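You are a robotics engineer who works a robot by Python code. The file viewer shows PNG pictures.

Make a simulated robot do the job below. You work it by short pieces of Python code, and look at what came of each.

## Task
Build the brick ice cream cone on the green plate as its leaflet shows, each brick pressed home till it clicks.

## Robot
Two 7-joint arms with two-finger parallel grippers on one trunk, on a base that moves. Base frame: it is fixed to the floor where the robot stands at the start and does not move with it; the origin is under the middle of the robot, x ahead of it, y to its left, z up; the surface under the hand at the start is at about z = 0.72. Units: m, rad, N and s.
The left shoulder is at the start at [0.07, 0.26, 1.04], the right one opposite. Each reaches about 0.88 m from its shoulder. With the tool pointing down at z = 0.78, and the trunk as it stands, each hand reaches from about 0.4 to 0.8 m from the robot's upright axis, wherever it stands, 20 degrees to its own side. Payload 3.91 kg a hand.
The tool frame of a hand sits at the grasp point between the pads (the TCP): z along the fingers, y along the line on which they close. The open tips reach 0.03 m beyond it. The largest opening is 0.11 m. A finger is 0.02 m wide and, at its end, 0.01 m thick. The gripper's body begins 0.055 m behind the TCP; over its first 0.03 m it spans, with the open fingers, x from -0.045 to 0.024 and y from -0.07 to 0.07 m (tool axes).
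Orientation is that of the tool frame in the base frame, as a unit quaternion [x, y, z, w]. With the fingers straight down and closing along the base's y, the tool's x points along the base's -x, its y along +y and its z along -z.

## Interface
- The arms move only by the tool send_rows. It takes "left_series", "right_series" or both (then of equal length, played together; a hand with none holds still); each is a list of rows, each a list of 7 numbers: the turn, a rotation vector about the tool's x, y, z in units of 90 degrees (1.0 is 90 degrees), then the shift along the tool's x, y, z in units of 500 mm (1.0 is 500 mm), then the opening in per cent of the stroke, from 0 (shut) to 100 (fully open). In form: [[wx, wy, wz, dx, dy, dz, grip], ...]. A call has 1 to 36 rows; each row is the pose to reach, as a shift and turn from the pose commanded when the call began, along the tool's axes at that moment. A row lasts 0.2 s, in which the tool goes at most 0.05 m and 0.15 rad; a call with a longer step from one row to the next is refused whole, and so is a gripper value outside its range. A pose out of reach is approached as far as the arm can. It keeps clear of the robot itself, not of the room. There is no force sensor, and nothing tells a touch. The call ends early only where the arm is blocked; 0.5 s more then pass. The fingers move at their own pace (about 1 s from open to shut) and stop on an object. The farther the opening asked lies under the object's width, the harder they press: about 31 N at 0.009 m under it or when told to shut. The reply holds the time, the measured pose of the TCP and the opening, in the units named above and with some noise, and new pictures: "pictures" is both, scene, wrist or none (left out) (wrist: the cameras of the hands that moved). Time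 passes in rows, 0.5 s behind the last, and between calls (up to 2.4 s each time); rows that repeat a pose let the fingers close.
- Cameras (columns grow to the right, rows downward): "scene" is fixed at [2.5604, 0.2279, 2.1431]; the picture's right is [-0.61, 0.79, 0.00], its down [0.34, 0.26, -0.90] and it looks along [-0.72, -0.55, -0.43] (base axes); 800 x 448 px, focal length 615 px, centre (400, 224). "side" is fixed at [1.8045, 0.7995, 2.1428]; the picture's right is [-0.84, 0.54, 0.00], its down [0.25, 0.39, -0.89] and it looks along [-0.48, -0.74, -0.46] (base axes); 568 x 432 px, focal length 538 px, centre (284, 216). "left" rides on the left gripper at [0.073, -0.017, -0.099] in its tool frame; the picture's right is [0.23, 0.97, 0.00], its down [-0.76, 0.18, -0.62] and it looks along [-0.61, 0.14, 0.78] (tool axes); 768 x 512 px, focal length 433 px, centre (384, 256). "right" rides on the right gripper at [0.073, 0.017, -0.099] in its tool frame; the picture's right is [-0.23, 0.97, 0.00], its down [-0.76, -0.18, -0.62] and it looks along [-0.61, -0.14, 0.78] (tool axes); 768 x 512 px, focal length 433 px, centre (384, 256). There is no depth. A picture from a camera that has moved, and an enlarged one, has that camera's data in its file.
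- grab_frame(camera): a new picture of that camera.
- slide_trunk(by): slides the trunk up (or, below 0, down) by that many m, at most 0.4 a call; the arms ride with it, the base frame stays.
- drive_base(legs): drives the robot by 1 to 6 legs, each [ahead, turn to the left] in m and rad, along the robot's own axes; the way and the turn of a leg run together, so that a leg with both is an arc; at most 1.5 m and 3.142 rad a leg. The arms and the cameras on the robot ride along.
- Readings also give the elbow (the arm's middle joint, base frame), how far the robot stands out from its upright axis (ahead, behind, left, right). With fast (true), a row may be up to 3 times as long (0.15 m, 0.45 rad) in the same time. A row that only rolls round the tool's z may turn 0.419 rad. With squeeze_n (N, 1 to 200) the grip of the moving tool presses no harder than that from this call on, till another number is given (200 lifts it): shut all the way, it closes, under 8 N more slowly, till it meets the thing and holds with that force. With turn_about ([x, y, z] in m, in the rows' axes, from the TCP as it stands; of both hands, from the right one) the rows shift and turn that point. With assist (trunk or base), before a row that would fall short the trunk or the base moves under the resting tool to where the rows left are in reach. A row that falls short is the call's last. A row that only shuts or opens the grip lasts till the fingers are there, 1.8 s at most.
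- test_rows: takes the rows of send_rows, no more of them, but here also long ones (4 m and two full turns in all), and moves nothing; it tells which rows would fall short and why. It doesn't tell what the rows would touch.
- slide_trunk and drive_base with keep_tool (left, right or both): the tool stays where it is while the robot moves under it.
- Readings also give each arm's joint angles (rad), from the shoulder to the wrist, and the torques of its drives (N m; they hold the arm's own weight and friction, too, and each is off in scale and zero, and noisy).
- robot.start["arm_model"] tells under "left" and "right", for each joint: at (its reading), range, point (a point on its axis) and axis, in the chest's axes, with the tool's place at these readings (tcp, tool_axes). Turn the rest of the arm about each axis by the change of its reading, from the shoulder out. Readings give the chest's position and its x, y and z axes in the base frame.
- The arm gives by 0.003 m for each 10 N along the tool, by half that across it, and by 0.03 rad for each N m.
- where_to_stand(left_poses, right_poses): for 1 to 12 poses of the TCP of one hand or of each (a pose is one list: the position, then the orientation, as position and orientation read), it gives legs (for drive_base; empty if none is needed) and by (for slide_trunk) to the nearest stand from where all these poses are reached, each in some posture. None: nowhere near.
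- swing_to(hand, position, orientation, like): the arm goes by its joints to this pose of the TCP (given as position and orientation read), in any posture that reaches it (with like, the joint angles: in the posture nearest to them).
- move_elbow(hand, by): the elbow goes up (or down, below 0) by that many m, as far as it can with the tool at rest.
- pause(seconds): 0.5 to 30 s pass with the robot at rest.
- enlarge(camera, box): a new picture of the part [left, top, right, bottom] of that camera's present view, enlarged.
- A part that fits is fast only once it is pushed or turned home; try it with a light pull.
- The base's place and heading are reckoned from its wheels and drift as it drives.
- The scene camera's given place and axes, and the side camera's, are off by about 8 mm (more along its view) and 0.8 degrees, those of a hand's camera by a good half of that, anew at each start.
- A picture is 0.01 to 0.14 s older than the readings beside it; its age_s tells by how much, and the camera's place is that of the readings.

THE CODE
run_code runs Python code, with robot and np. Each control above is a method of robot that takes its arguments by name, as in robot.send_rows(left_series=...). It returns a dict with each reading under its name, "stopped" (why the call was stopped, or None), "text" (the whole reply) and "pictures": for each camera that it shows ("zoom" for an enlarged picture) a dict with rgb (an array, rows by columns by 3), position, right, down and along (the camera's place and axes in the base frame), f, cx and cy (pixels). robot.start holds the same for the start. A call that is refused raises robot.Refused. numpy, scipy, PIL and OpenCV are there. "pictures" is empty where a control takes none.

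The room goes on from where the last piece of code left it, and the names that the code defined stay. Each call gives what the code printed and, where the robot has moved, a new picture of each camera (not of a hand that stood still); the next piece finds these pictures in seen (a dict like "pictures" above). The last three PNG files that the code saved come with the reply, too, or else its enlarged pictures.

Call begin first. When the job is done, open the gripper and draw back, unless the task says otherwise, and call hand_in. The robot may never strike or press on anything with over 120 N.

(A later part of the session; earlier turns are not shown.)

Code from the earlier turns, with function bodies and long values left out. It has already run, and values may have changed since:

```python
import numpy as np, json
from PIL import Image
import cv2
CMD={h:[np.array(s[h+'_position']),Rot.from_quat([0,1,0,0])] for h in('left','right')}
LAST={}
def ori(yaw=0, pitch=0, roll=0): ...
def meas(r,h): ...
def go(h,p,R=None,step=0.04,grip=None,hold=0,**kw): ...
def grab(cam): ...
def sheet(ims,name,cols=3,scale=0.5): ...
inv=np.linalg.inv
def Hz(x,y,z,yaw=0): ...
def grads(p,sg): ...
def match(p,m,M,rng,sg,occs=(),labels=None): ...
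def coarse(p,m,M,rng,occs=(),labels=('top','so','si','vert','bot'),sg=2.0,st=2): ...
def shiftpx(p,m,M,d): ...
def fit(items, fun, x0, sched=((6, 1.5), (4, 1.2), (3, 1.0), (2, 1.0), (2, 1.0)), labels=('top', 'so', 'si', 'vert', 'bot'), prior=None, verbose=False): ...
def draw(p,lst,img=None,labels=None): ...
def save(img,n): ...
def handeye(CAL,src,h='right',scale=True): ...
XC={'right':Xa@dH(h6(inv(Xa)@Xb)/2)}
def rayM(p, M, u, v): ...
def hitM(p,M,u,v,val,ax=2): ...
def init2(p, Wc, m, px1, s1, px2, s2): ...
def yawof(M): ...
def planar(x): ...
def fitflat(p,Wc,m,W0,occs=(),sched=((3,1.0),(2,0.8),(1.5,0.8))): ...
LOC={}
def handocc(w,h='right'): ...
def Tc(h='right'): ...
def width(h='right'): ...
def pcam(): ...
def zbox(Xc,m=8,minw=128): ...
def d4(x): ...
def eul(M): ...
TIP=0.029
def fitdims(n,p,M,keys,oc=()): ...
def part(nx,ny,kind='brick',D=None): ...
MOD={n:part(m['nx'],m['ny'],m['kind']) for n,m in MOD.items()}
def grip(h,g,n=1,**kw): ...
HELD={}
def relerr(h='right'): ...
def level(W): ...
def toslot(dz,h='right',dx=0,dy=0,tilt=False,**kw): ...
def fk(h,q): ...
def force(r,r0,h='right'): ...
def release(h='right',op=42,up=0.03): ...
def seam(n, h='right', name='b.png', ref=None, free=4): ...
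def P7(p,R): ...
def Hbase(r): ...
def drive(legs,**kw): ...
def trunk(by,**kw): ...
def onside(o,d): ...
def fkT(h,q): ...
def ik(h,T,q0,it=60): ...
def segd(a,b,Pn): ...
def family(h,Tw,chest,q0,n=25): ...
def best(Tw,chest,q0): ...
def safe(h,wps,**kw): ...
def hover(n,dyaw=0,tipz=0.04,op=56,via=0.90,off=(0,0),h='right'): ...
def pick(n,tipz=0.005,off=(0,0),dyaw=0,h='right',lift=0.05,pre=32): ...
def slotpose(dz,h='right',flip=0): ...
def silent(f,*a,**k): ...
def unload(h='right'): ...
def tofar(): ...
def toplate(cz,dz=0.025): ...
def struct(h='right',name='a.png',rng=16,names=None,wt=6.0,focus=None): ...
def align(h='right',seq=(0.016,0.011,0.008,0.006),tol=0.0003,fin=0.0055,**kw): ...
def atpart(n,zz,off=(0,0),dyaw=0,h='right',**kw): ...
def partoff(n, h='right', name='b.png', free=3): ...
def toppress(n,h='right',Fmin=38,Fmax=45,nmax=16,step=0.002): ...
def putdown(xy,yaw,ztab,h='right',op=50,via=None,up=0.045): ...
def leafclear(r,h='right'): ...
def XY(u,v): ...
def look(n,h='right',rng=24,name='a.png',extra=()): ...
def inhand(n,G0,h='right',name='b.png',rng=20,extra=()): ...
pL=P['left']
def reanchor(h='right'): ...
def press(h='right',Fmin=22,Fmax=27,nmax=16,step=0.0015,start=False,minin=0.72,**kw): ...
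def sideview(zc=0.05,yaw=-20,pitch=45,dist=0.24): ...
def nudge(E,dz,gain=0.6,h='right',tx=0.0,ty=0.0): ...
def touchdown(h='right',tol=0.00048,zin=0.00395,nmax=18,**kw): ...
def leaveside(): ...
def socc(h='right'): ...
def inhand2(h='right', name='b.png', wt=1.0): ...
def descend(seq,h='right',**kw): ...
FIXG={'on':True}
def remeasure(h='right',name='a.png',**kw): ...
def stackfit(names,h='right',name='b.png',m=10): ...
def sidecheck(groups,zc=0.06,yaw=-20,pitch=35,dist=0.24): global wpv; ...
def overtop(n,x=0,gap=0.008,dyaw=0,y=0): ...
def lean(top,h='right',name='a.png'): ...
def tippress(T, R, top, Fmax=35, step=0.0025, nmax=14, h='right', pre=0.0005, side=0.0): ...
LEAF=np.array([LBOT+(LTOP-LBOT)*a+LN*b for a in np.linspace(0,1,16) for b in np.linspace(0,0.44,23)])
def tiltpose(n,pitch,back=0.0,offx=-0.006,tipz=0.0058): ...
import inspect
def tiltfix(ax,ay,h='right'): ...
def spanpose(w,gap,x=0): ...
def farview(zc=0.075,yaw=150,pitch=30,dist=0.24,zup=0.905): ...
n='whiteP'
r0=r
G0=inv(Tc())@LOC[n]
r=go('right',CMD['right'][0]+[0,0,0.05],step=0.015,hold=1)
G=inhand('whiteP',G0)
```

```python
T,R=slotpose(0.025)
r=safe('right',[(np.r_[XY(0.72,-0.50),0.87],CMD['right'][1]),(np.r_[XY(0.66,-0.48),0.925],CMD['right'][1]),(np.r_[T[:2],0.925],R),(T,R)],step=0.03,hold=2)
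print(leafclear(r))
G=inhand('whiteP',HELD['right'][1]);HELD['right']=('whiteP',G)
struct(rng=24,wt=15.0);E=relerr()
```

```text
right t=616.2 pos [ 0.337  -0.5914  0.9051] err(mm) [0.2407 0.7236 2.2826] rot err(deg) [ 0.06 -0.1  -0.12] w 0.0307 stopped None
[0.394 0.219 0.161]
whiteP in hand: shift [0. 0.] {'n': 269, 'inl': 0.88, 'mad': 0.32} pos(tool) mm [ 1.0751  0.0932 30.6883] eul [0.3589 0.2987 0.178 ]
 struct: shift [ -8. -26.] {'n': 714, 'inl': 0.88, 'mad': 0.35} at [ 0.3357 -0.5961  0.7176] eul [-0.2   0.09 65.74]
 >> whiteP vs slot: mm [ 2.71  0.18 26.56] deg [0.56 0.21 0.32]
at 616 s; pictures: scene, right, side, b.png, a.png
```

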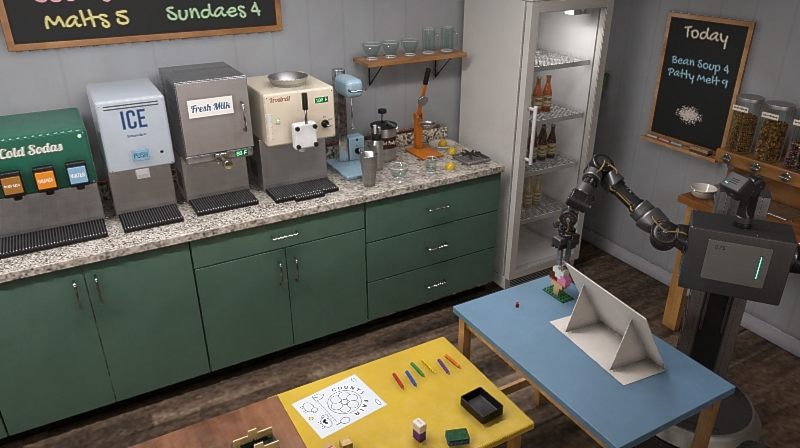

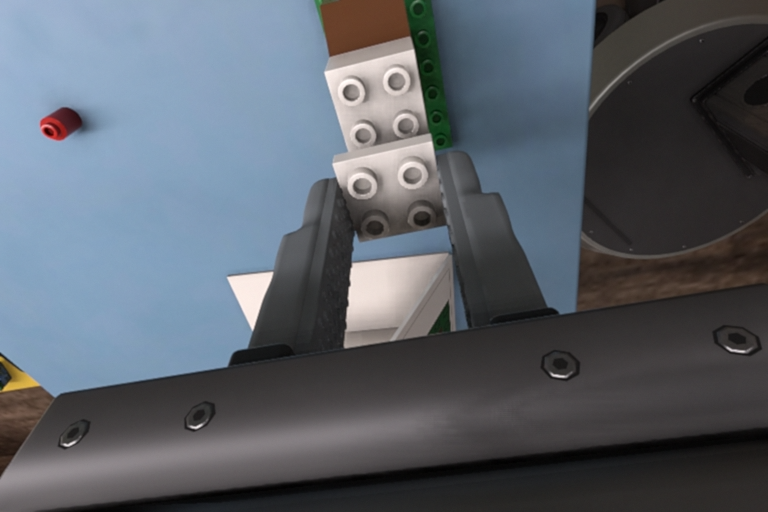

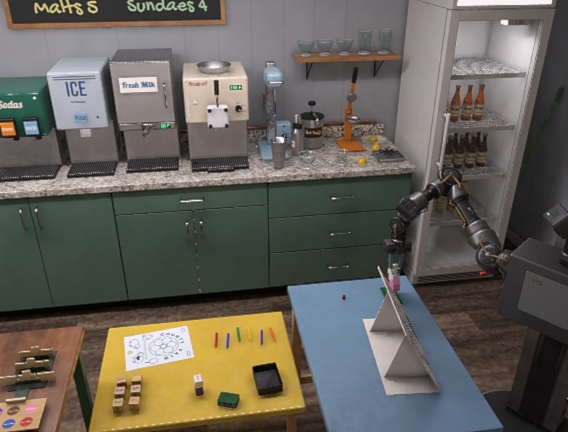

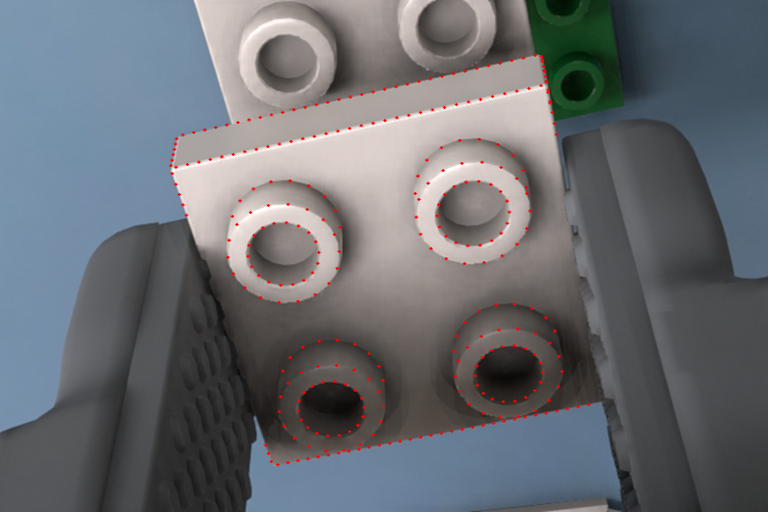

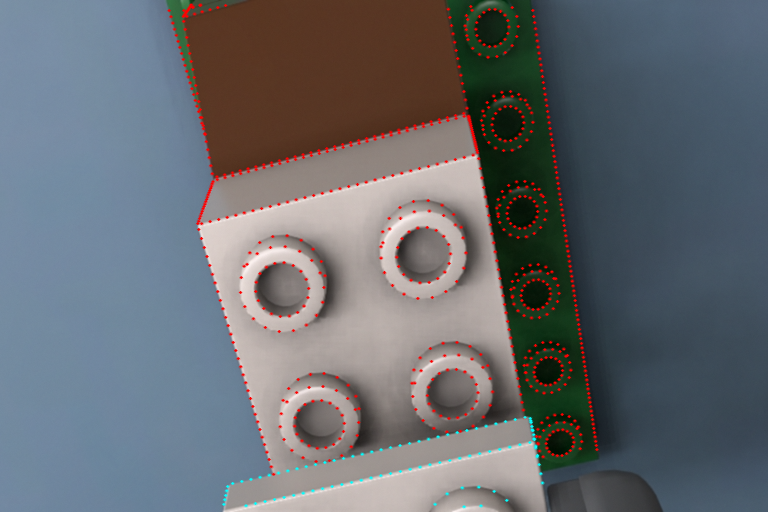

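```python
FIXG['on']=True
tiltfix(-0.3,-0.1)
silent(struct,wt=15.0);relerr()
E=descend([(0.017,0),(0.012,0),(0.009,0),(0.0072,0),(0.006,0)],wt=15.0)
```

```text
>> whiteP vs slot: mm [ 2.3  -0.92 26.11] deg [ 0.13  0.45 -0.18]
 struct: shift [-4. 12.] {'n': 998, 'inl': 0.84, 'mad': 0.57}  >> whiteP vs slot: mm [-0.54  0.5  16.51] deg [ 0.2   0.5  -0.32]
 struct: shift [ 0. -6.] {'n': 816, 'inl': 0.84, 'mad': 0.36}  >> whiteP vs slot: mm [ 0.54  0.15 11.42] deg [-0.11 -0.03  0.38]
 struct: shift [-2.  2.] {'n': 815, 'inl': 0.86, 'mad': 0.34}  >> whiteP vs slot: mm [-0.16  0.57  8.77] deg [-0.16  0.03  0.37]
 struct: shift [-2. -6.] {'n': 735, 'inl': 0.87, 'mad': 0.32}  >> whiteP vs slot: mm [ 0.79 -0.02  7.51] deg [ 0.14  0.51 -0.15]
 struct: shift [ 4. -2.] {'n': 795, 'inl': 0.85, 'mad': 0.35}  >> whiteP vs slot: mm [ 0.37 -0.87  6.36] deg [ 0.11  0.44 -0.09]
at 620 s; pictures: scene, right, side, a.png
```

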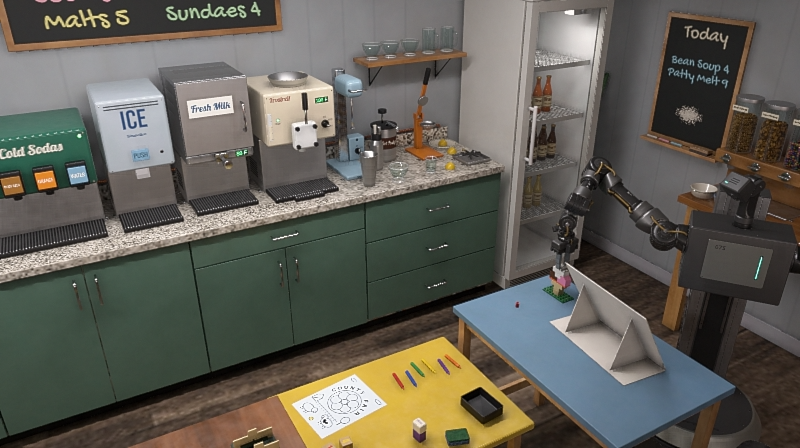

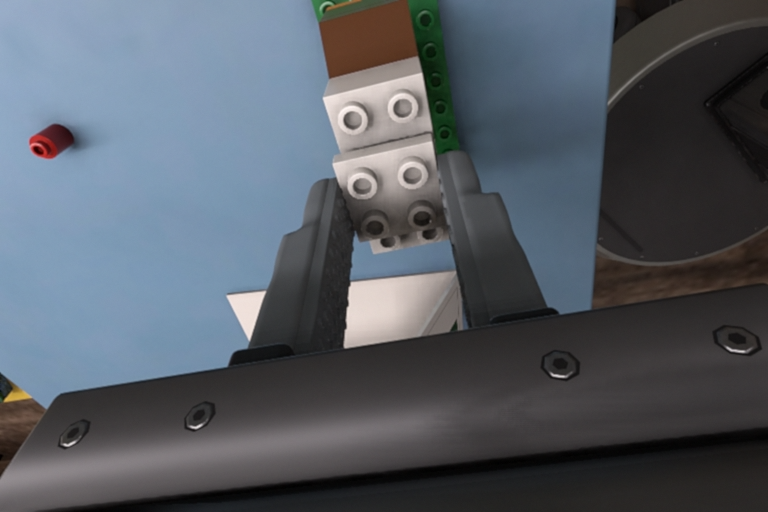

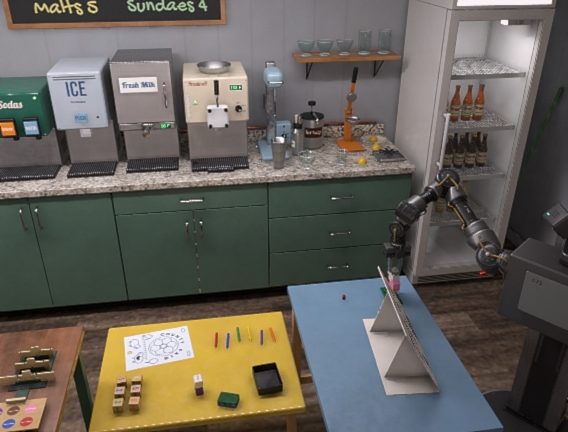

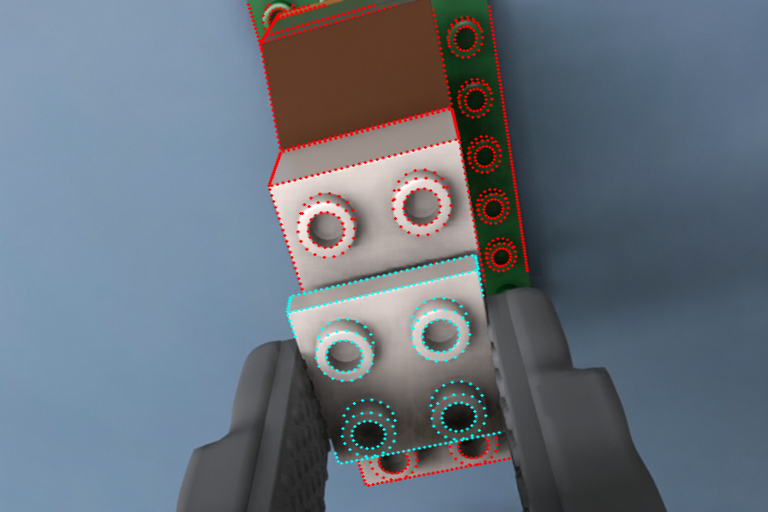

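```python
E,ok=touchdown(wt=15.0,nmax=14)
print(ok)
```

```text
td off [-0.17  0.42  5.51] deg [ 0.05  0.47 -0.13] F [-0.5 -0.4  1.5] sink -0.2
td off [-0.16  0.23  3.97] deg [ 0.11  0.47 -0.11] F [-0.5 -0.3  0.4] sink -1.0
td off [-0.17  0.22  4.08] deg [ 0.09  0.47 -0.12] F [ 0.7 -0.4 -1. ] sink -0.2
td off [-0.22  0.24  4.09] deg [ 0.09  0.48 -0.13] F [ 0.8 -0.2 -0.8] sink 0.5
td off [-0.22  0.24  4.06] deg [ 0.09  0.48 -0.12] F [ 0.4 -0.7 -0.3] sink 1.2
td off [-0.04  0.06  3.37] deg [ 0.08  0.44 -0.01] F [ 0.2 -0.1  3. ] sink 1.2
entered
True
at 623 s; pictures: scene, right, side, b.png, a.png
```

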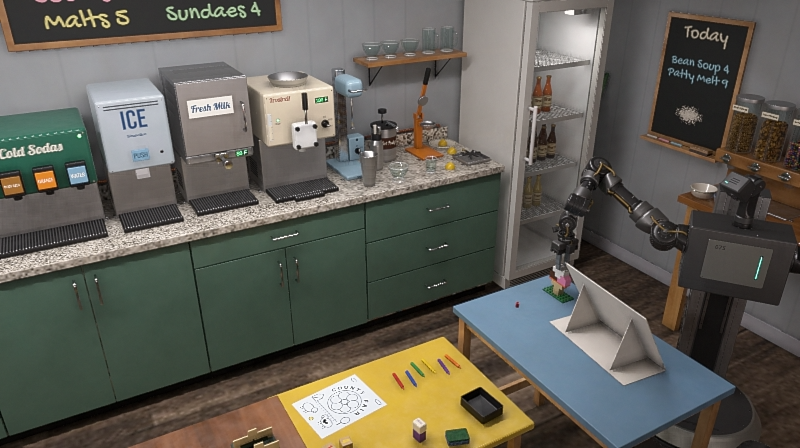

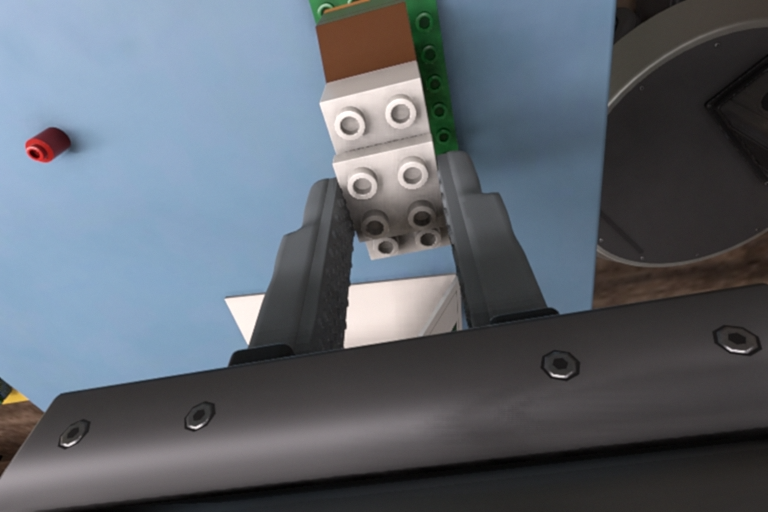

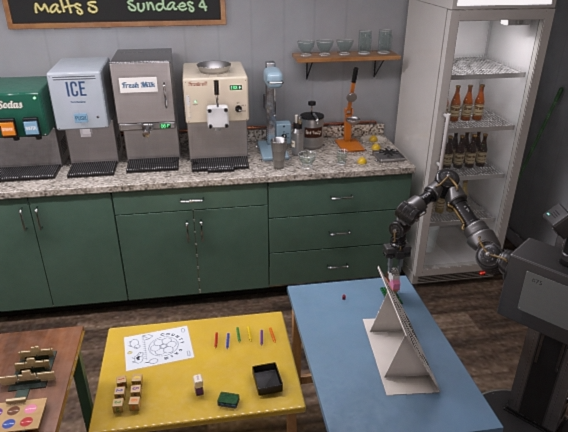

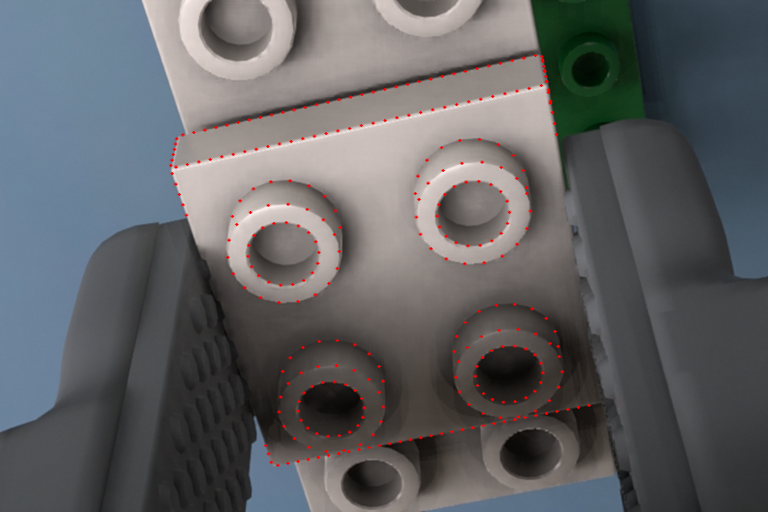

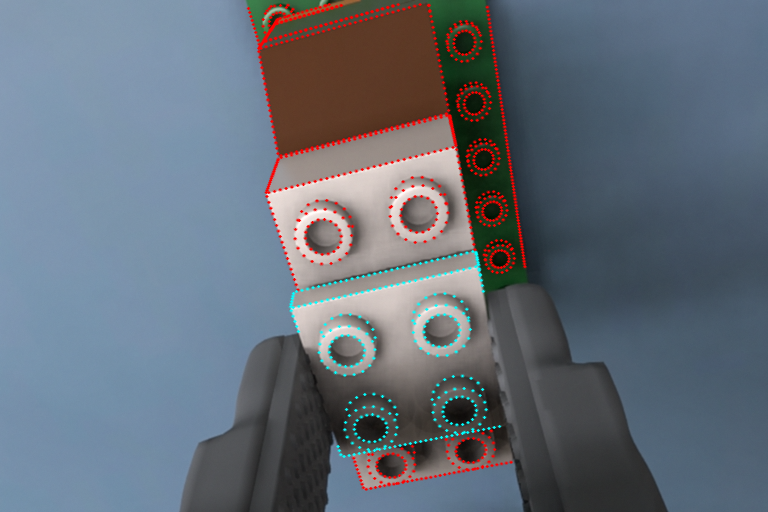

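```python
FIXG['on']=False
E=press(Fmin=18,Fmax=22,step=0.0012,nmax=12,minin=0.65,wt=15.0)
```

```text
cmd 1.0 F [2.4 0.6 5.2] off mm [-0.07  0.1   3.18] deg [0.08 0.33 0.03] slip 0.1 plate eul [ 0.04 -0.28 65.74] [0.86, 0.84]
cmd -0.2 F [ 0.6 -0.3  7.7] off mm [-0.05  0.09  2.9 ] deg [ 0.05  0.34 -0.  ] slip 0.1 plate eul [ 0.11 -0.27 65.78] [0.88, 0.84]
cmd -1.4 F [ 1.3 -0.   7.4] off mm [-0.06  0.09  2.89] deg [ 0.06  0.35 -0.  ] slip 0.1 plate eul [ 0.11 -0.28 65.78] [0.89, 0.85]
cmd -2.6 F [ 2.3 -0.4  8.2] off mm [-0.04  0.1   2.09] deg [0.02 0.28 0.03] slip 0.1 plate eul [ 0.14 -0.27 65.75] [0.87, 0.85]
cmd -3.8 F [ 1.6  1.3 10.4] off mm [-0.24  0.13  0.4 ] deg [0.15 0.52 0.02] slip 0.3 plate eul [ 0.09 -0.25 65.76] [0.77, 0.85]
cmd -5.0 F [ 2.5  0.4 10.9] off mm [-0.24  0.12  0.34] deg [0.25 0.49 0.01] slip 0.4 plate eul [ 0.03 -0.2  65.77] [0.8, 0.84]
cmd -6.2 F [ 1.8 -0.5 11.4] off mm [-0.23  0.14  0.33] deg [0.25 0.46 0.02] slip 0.4 plate eul [ 0.05 -0.18 65.77] [0.83, 0.85]
cmd -7.4 F [ 1.1  0.2 18.9] off mm [-0.23  0.14  0.31] deg [0.24 0.48 0.02] slip 0.4 plate eul [ 0.06 -0.2  65.79] [0.81, 0.84]
at 627 s; pictures: scene, right, side, b.png, a.png
```

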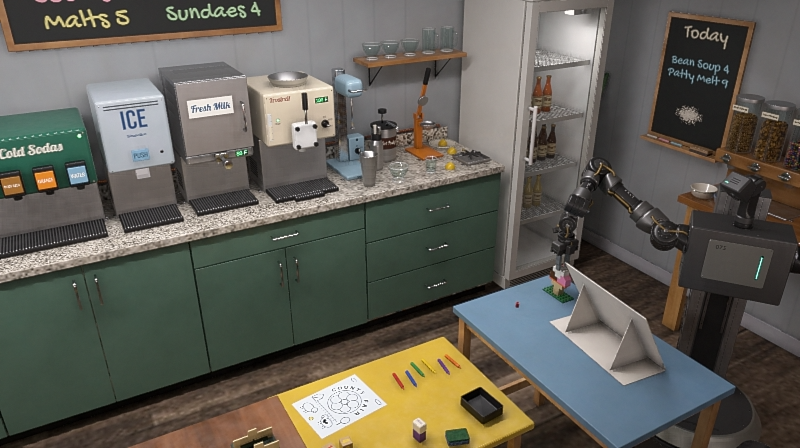

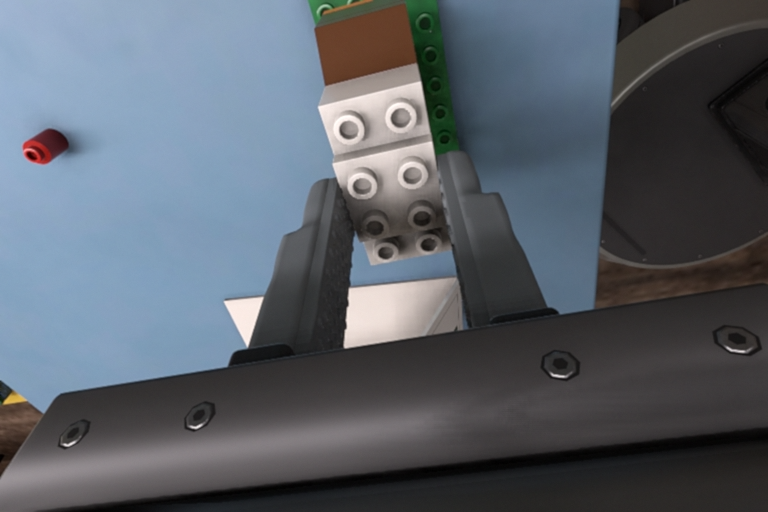

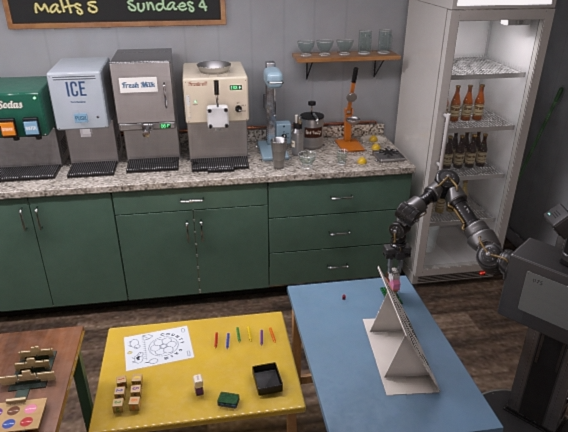

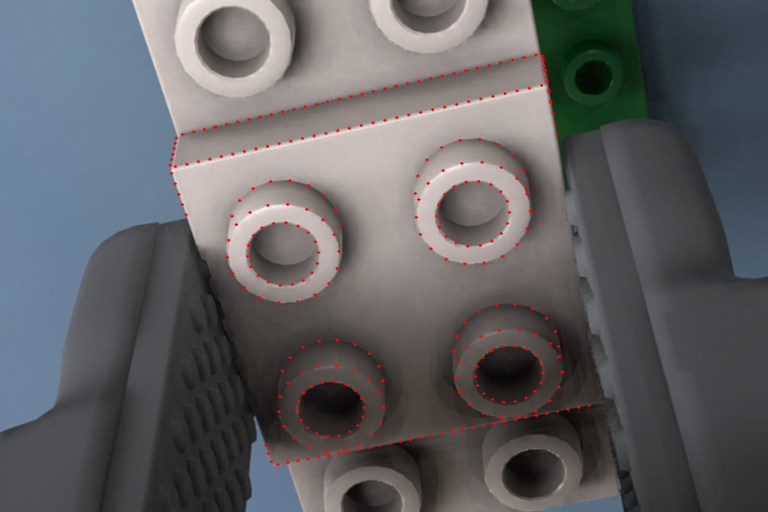

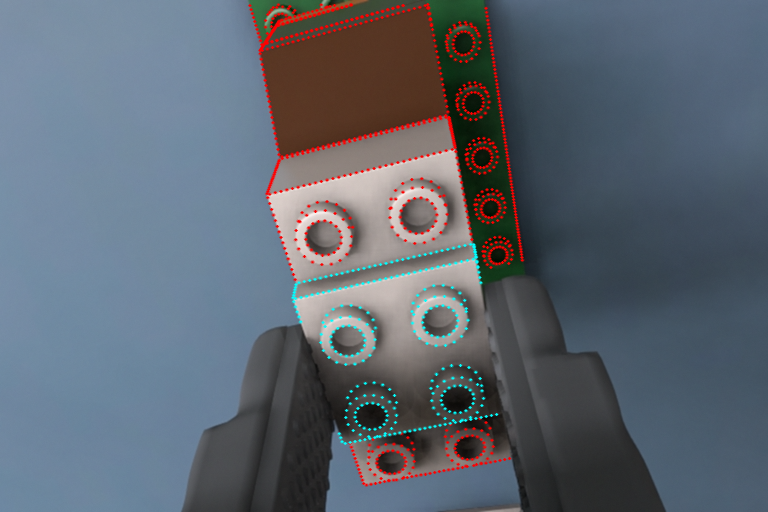

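```python
unload()
r=release(op=42,up=0.022)
silent(struct,wt=15.0);print(LAST['out'])
TOP=['brownS','white24','whiteP']
print(lean(TOP)[0]);partoff('whiteP')
T,R=overtop('whiteP',x=0,gap=0.010)
r=go('right',T,R,step=0.01,hold=1,quiet=True)
r=grip('right',6)
silent(struct,wt=15.0)
T,R=overtop('whiteP',x=0,gap=0.003);r=go('right',T,R,step=0.005,hold=2,quiet=True);silent(struct,wt=15.0)
print((inv(LOC['plate'])@Tc())[:3,3]*1000)
T,R=overtop('whiteP',x=0,gap=0.0)
E=tippress(T,R,TOP,Fmax=30,step=0.0025,nmax=9,pre=0.0005)
```

```text
unloaded F [ 0.8 -0.2 -1.6]
right t=629.8 pos [ 0.3353 -0.5937  0.9011] err(mm) [-0.5063  0.3131  1.8144] rot err(deg) [-0.39 -0.09 -0.23] w 0.0461 stopped None
 struct: shift [ 4. -4.] {'n': 1175, 'inl': 0.9, 'mad': 0.27} at [ 0.3349 -0.595   0.7191] eul [-0.1  -0.16 65.73]

top vs plate mm [-0.03  0.68  0.43] deg [-0.44 -0.01 -0.25] fit 0.91 0.92
whiteP in hand: shift [8. 0.] {'n': 320, 'inl': 0.93, 'mad': 0.28} pos(tool) mm [ 1.7709  0.943  52.0665] eul [-0.0304  0.264  -0.0211]
 struct: shift [4. 0.] {'n': 842, 'inl': 0.87, 'mad': 0.33} at [ 0.3349 -0.5949  0.7191] eul [-0.08 -0.16 65.73]
 >> whiteP vs slot: mm [-0.07 -0.    0.08] deg [-0.25  0.33 -0.17]
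right t=631.2 pos [ 0.3346 -0.5948  0.8986] err(mm) [-0.6612 -0.7662  0.9144] rot err(deg) [ 0.   -0.   -0.48] w 0.0074 stopped None
[ -0.2602  -0.3239 172.0834]
F [ 0.7 -0.1  4. ] top vs plate mm [-0.    0.42  0.55] deg [-0.21 -0.11 -0.17] fit 0.88 0.87 w 0.0074
F [ 0.4  0.4 10. ] top vs plate mm [-0.01  0.51  0.58] deg [-0.23 -0.08 -0.17] fit 0.93 0.87 w 0.0074
F [ 0.1  1.1 18.9] top vs plate mm [-0.01  0.55  0.59] deg [-0.21 -0.11 -0.15] fit 0.92 0.87 w 0.0074
F [ 0.1  1.2 23.6] top vs plate mm [0.04 0.88 0.58] deg [-0.36 -0.08 -0.12] fit 0.91 0.86 w 0.0074
F [ 0.2  1.6 31. ] top vs plate mm [0.07 0.92 0.6 ] deg [-0.36 -0.1  -0.11] fit 0.92 0.87 w 0.0074
after: top vs plate mm [-0.21  0.57  0.54] deg [-0.25 -0.19 -0.12] fit 0.92 0.86
at 636 s; pictures: scene, right, side, b.png, a.png
```

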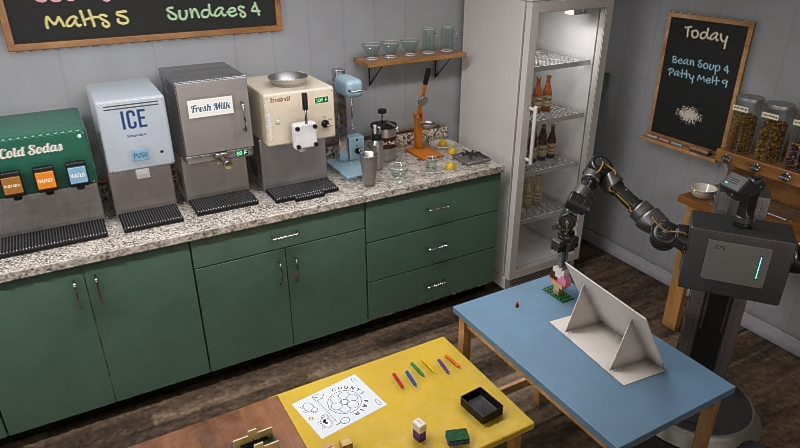

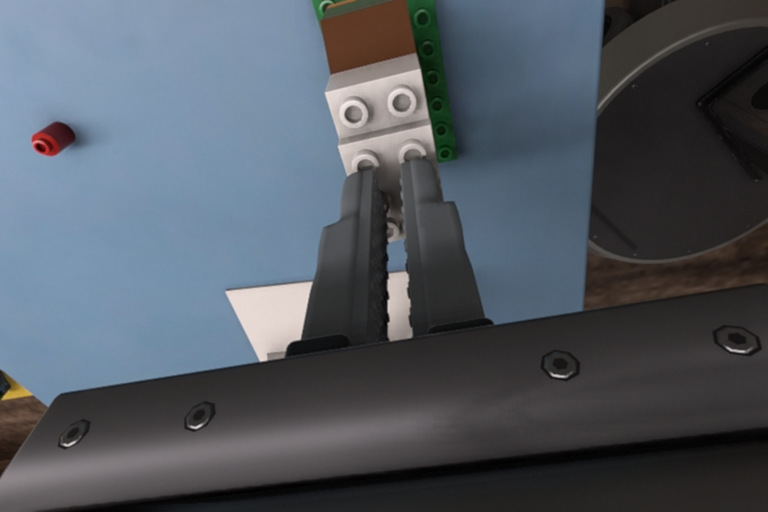

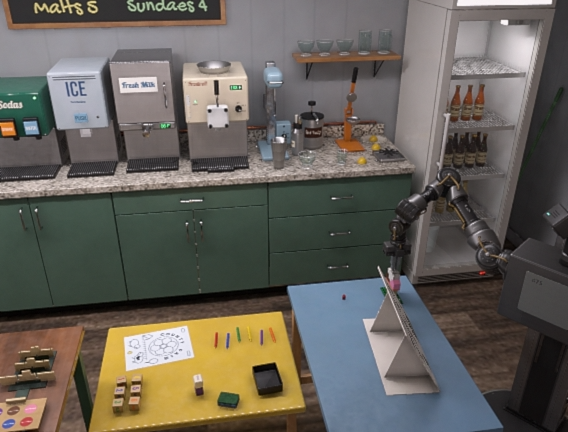

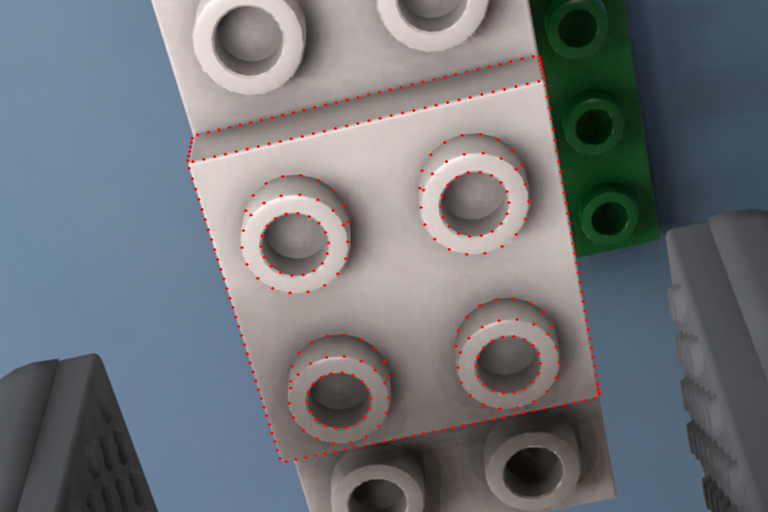

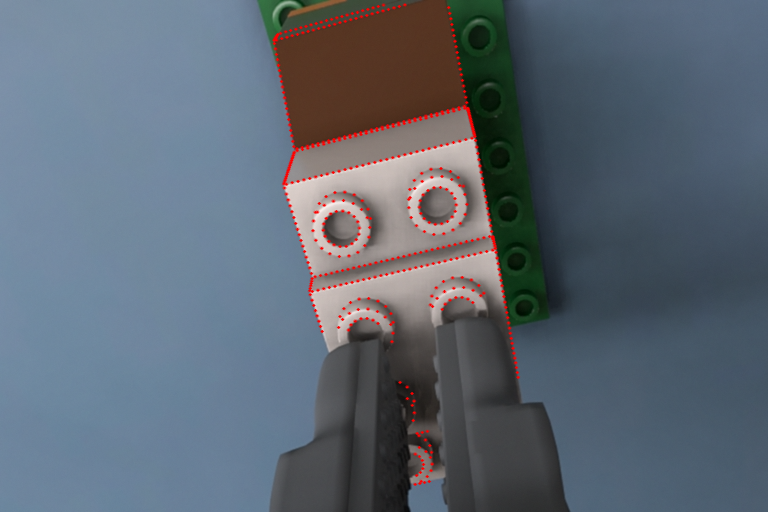

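```python
r=safe('right',[(np.r_[CMD['right'][0][:2],0.935],CMD['right'][1])],step=0.02,quiet=True,grip=36)
import os,glob
print(os.getcwd(),[(f,Image.open(f).size) for f in sorted(glob.glob('*.png'),key=os.path.getmtime)])
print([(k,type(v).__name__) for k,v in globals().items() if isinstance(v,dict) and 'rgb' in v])
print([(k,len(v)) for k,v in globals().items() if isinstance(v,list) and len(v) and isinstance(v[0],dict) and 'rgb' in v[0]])
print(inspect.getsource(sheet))
```

```text
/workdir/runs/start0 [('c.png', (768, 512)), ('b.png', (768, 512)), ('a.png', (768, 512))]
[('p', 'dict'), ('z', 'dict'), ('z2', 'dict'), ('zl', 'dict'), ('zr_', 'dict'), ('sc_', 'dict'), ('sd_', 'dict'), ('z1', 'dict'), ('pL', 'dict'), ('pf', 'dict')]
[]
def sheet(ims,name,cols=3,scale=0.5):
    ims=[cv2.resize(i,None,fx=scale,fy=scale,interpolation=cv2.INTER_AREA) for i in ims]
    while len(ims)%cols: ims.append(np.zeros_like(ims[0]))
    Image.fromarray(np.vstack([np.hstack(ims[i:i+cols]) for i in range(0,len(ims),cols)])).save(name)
at 638 s; pictures: scene, right, side
```

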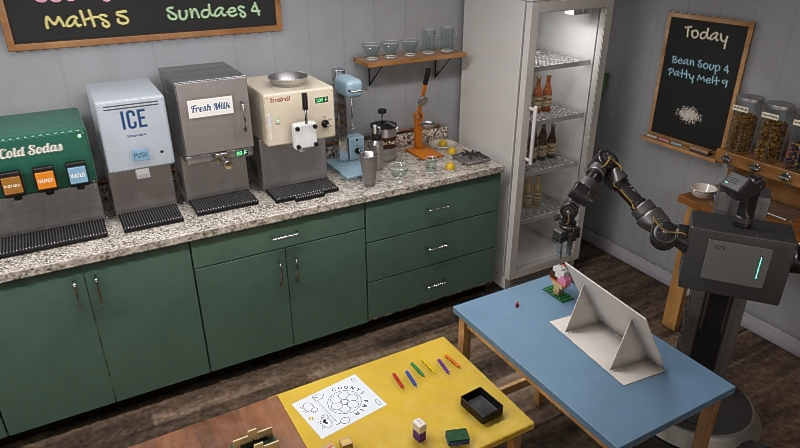

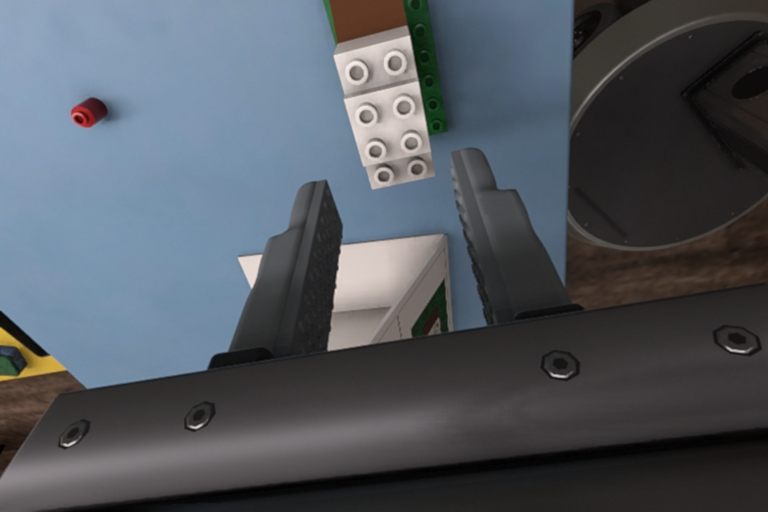

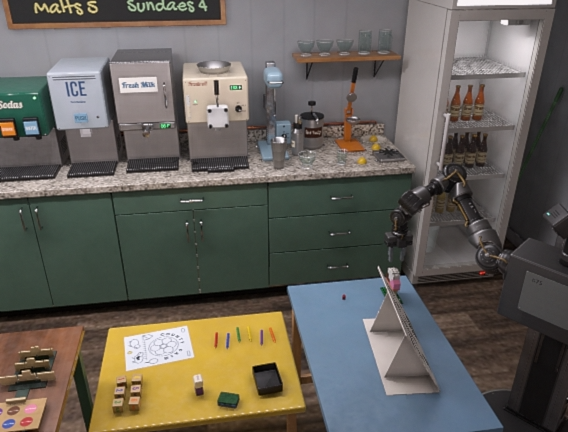

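```python
ks=['p','z','z2','zl','zr_','z1','pL','pf']
ims=[cv2.resize(globals()[k]['rgb'],(768,512)) for k in ks]
sheet(ims,'a.png',cols=3,scale=0.5)
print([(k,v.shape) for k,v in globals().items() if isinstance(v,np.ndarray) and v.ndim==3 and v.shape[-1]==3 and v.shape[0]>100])
```

```text
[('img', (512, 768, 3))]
at 638 s; pictures: a.png
```

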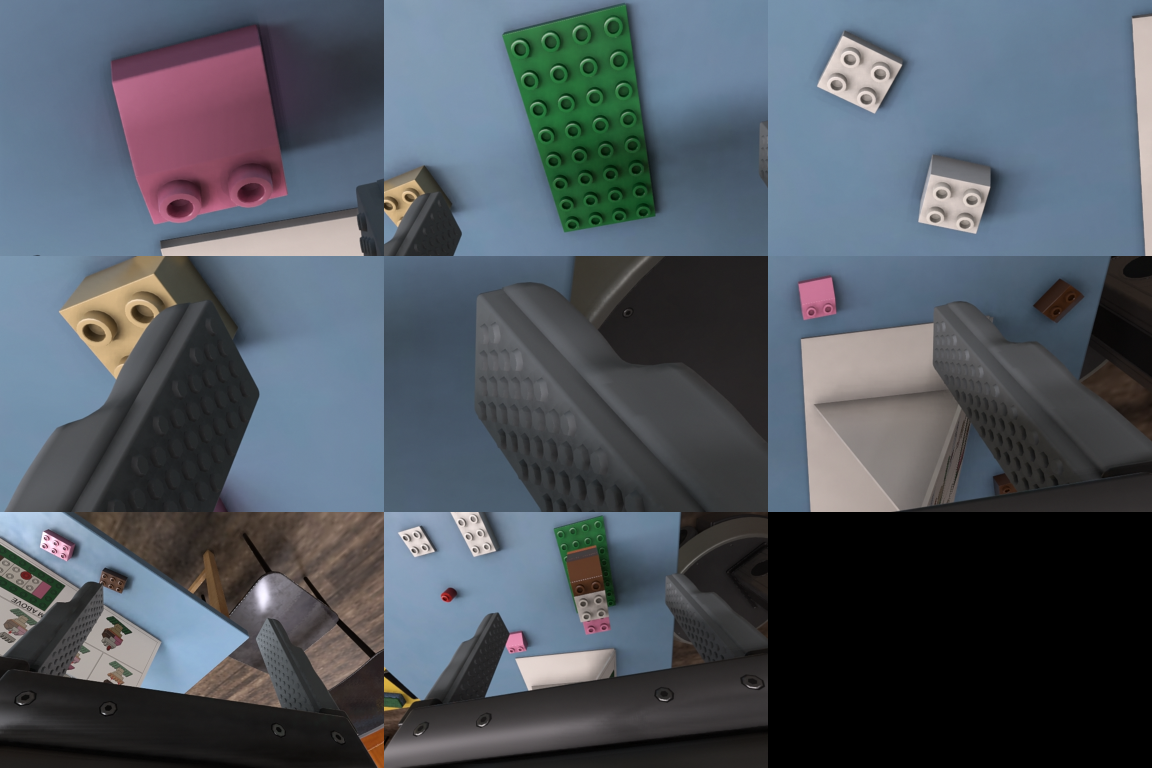

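```python
im=pL['rgb'][40:260,0:330]
Image.fromarray(np.rot90(im,2)).resize((990,660),Image.LANCZOS).save('a.png')
q=grab('left');Image.fromarray(q['rgb']).save('b.png')
print(LEAF.shape if hasattr(LEAF,'shape') else LEAF); print(np.round(LAST['r']['left_joint angles'],2))
```

```text
(368, 3)
[ 2.96  0.87 -1.87  2.43 -1.46  1.16 -2.91]
at 638 s; pictures: a.png, b.png
```

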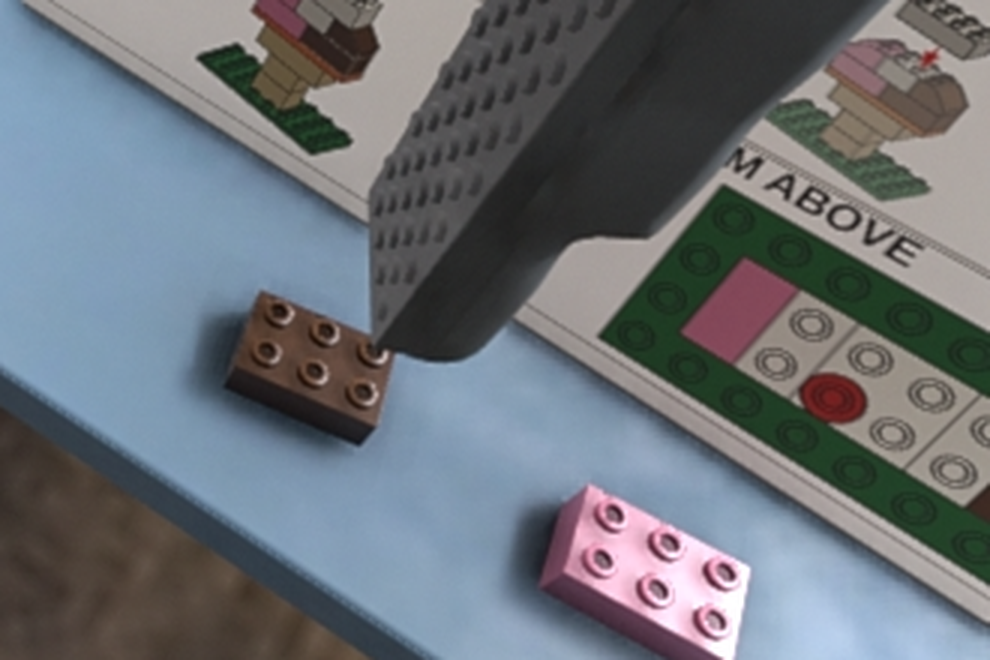

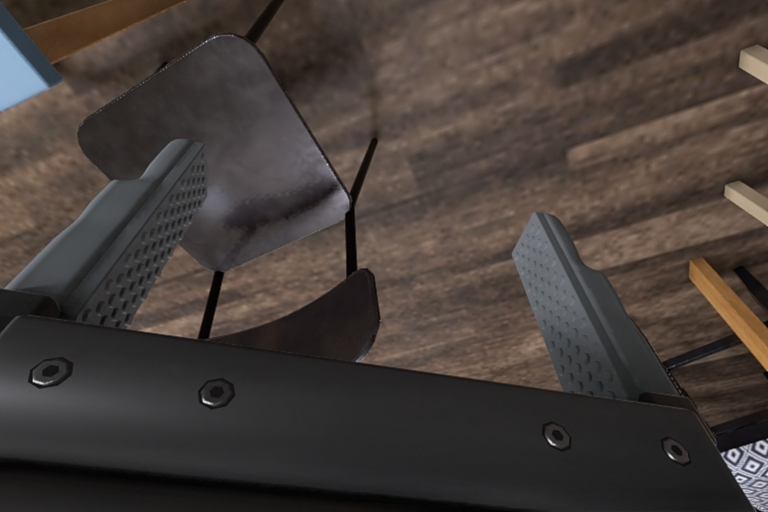

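```python
LOC['red'][:3,3]+=[0.004,0,-0.002]
r=safe('right',[(np.r_[XY(0.66,-0.45),0.93],CMD['right'][1])],step=0.03,quiet=True)
g=LOC['red'];R=ori(66)
r=safe('right',[(np.r_[g[:2,3],0.87],R)],step=0.03,quiet=True);print(leafclear(r))
r=safe('right',[(np.r_[g[:2,3],0.7178+TIP+0.045],R)],step=0.025,hold=2,grip=36);print(leafclear(r))
look('red',rng=50)
m=MOD['red'];print({k:v for k,v in m.items() if np.isscalar(v) or isinstance(v,str)},m.keys(),np.unique(np.round(np.c_[np.hypot(m['X'][:,0],m['X'][:,1]),m['X'][:,2]]*1000,2),axis=0)[:30])
```

```text
[0.284 0.179 0.173]
right t=641.9 pos [ 0.5282 -0.6953  0.7945] err(mm) [-0.1515 -1.1166  2.7   ] rot err(deg) [-0.03 -0.16 -0.5 ] w 0.0393 stopped None
[0.255 0.155 0.173]
red shift [ 34. -10.] {'n': 108, 'inl': 0.71, 'mad': 0.7} at [ 0.526  -0.6934  0.718 ] yaw 65.89 moved mm [-2.3098  0.7379  0.2185]
{'h': 0.0192, 'a': 0.00775, 'b': 0.00775, 'nx': 1, 'ny': 1, 'kind': 'round'} dict_keys(['X', 'T', 'L', 'planes', 'cyl', 'h', 'a', 'b', 'studs', 'nx', 'ny', 'kind']) [[ 2.94 23.13]
 [ 4.63 19.02]
 [ 4.63 23.13]
 [ 7.7   0.18]
 [ 7.7  19.02]]
at 642 s; pictures: scene, right, side, a.png
```

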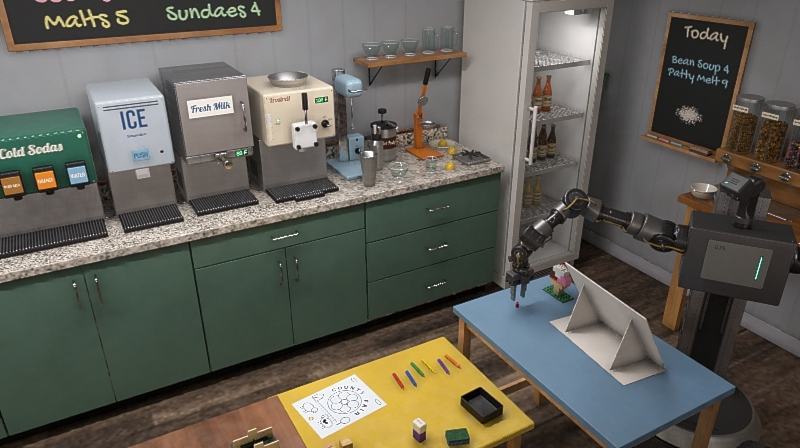

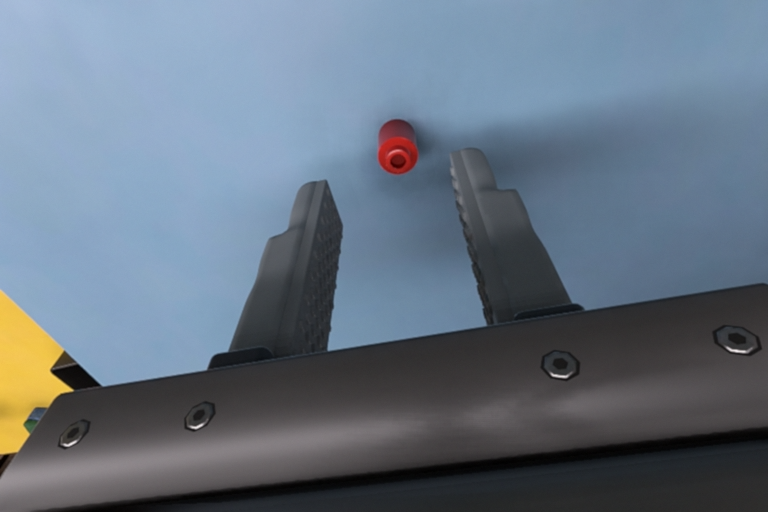

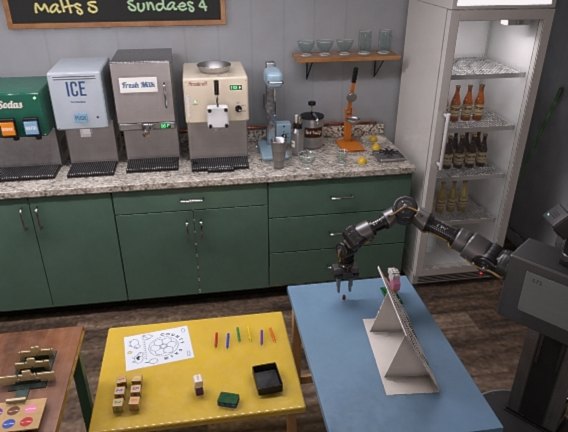

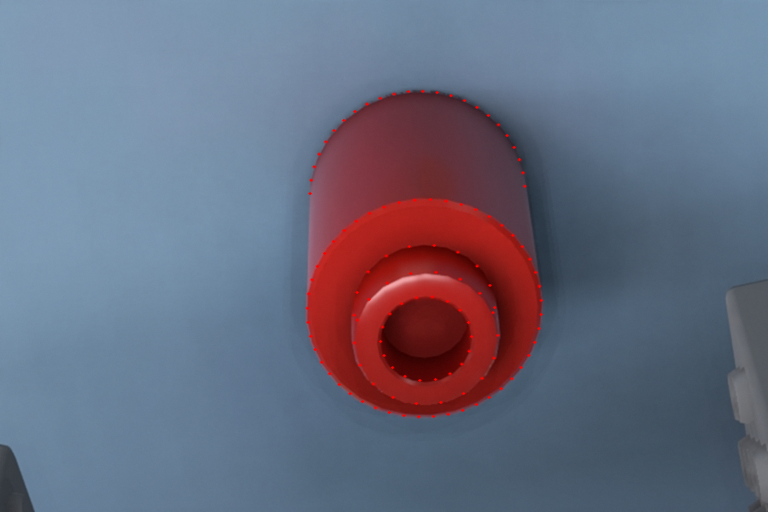

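```python
def zfix(n,z,h='right'):
    c=(Tc(h)@XC[h])[:3,3];P=LOC[n][:3,3];LOC[n][:3,3]=c+(P-c)*(z-c[2])/(P[2]-c[2])
n='red';LOC[n]=Hz(*LOC[n][:3,3],66.0);zfix(n,0.7178)
for zz in (0.028,0.016,0.0085,0.0085):
    r=atpart(n,zz);look(n);zf=LOC[n][2,3];zfix(n,0.7178)
    print('  free z %.4f'%zf,'in tool',(inv(Tc())@LOC[n])[:3,3]*1000,'meas z err',(meas(r,'right')[0]-CMD['right'][0])*1000)
```

```text
red shift [8. 4.] {'n': 108, 'inl': 0.71, 'mad': 0.5} at [ 0.5258 -0.6929  0.718 ] yaw 66.00 moved mm [-0.2739  0.4446  0.1991]
  free z 0.7180 in tool [ 0.6143  0.4139 57.    ] meas z err [ 0.7016 -3.245   2.6   ]
red shift [4. 0.] {'n': 108, 'inl': 0.69, 'mad': 0.48} at [ 0.5256 -0.6929  0.7182] yaw 66.00 moved mm [-0.2806 -0.0279  0.3546]
  free z 0.7182 in tool [ 0.965   0.2116 45.    ] meas z err [ 0.5229 -1.7657  2.    ]
red shift [-12.  -8.] {'n': 108, 'inl': 0.68, 'mad': 0.68} at [ 0.5259 -0.6936  0.7179] yaw 66.00 moved mm [ 0.2452 -0.9129  0.1498]
  free z 0.7179 in tool [ 1.6572 -0.6111 37.5   ] meas z err [ 0.2019 -1.7838  3.2   ]
red shift [ 4. 14.] {'n': 108, 'inl': 0.56, 'mad': 0.75} at [ 0.5263 -0.6928  0.7183] yaw 66.00 moved mm [0.3246 0.7288 0.4823]
  free z 0.7183 in tool [-0.0518 -0.0489 37.5   ] meas z err [-0.9891 -1.6348  2.6   ]
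at 646 s; pictures: scene, right, side, a.png
```

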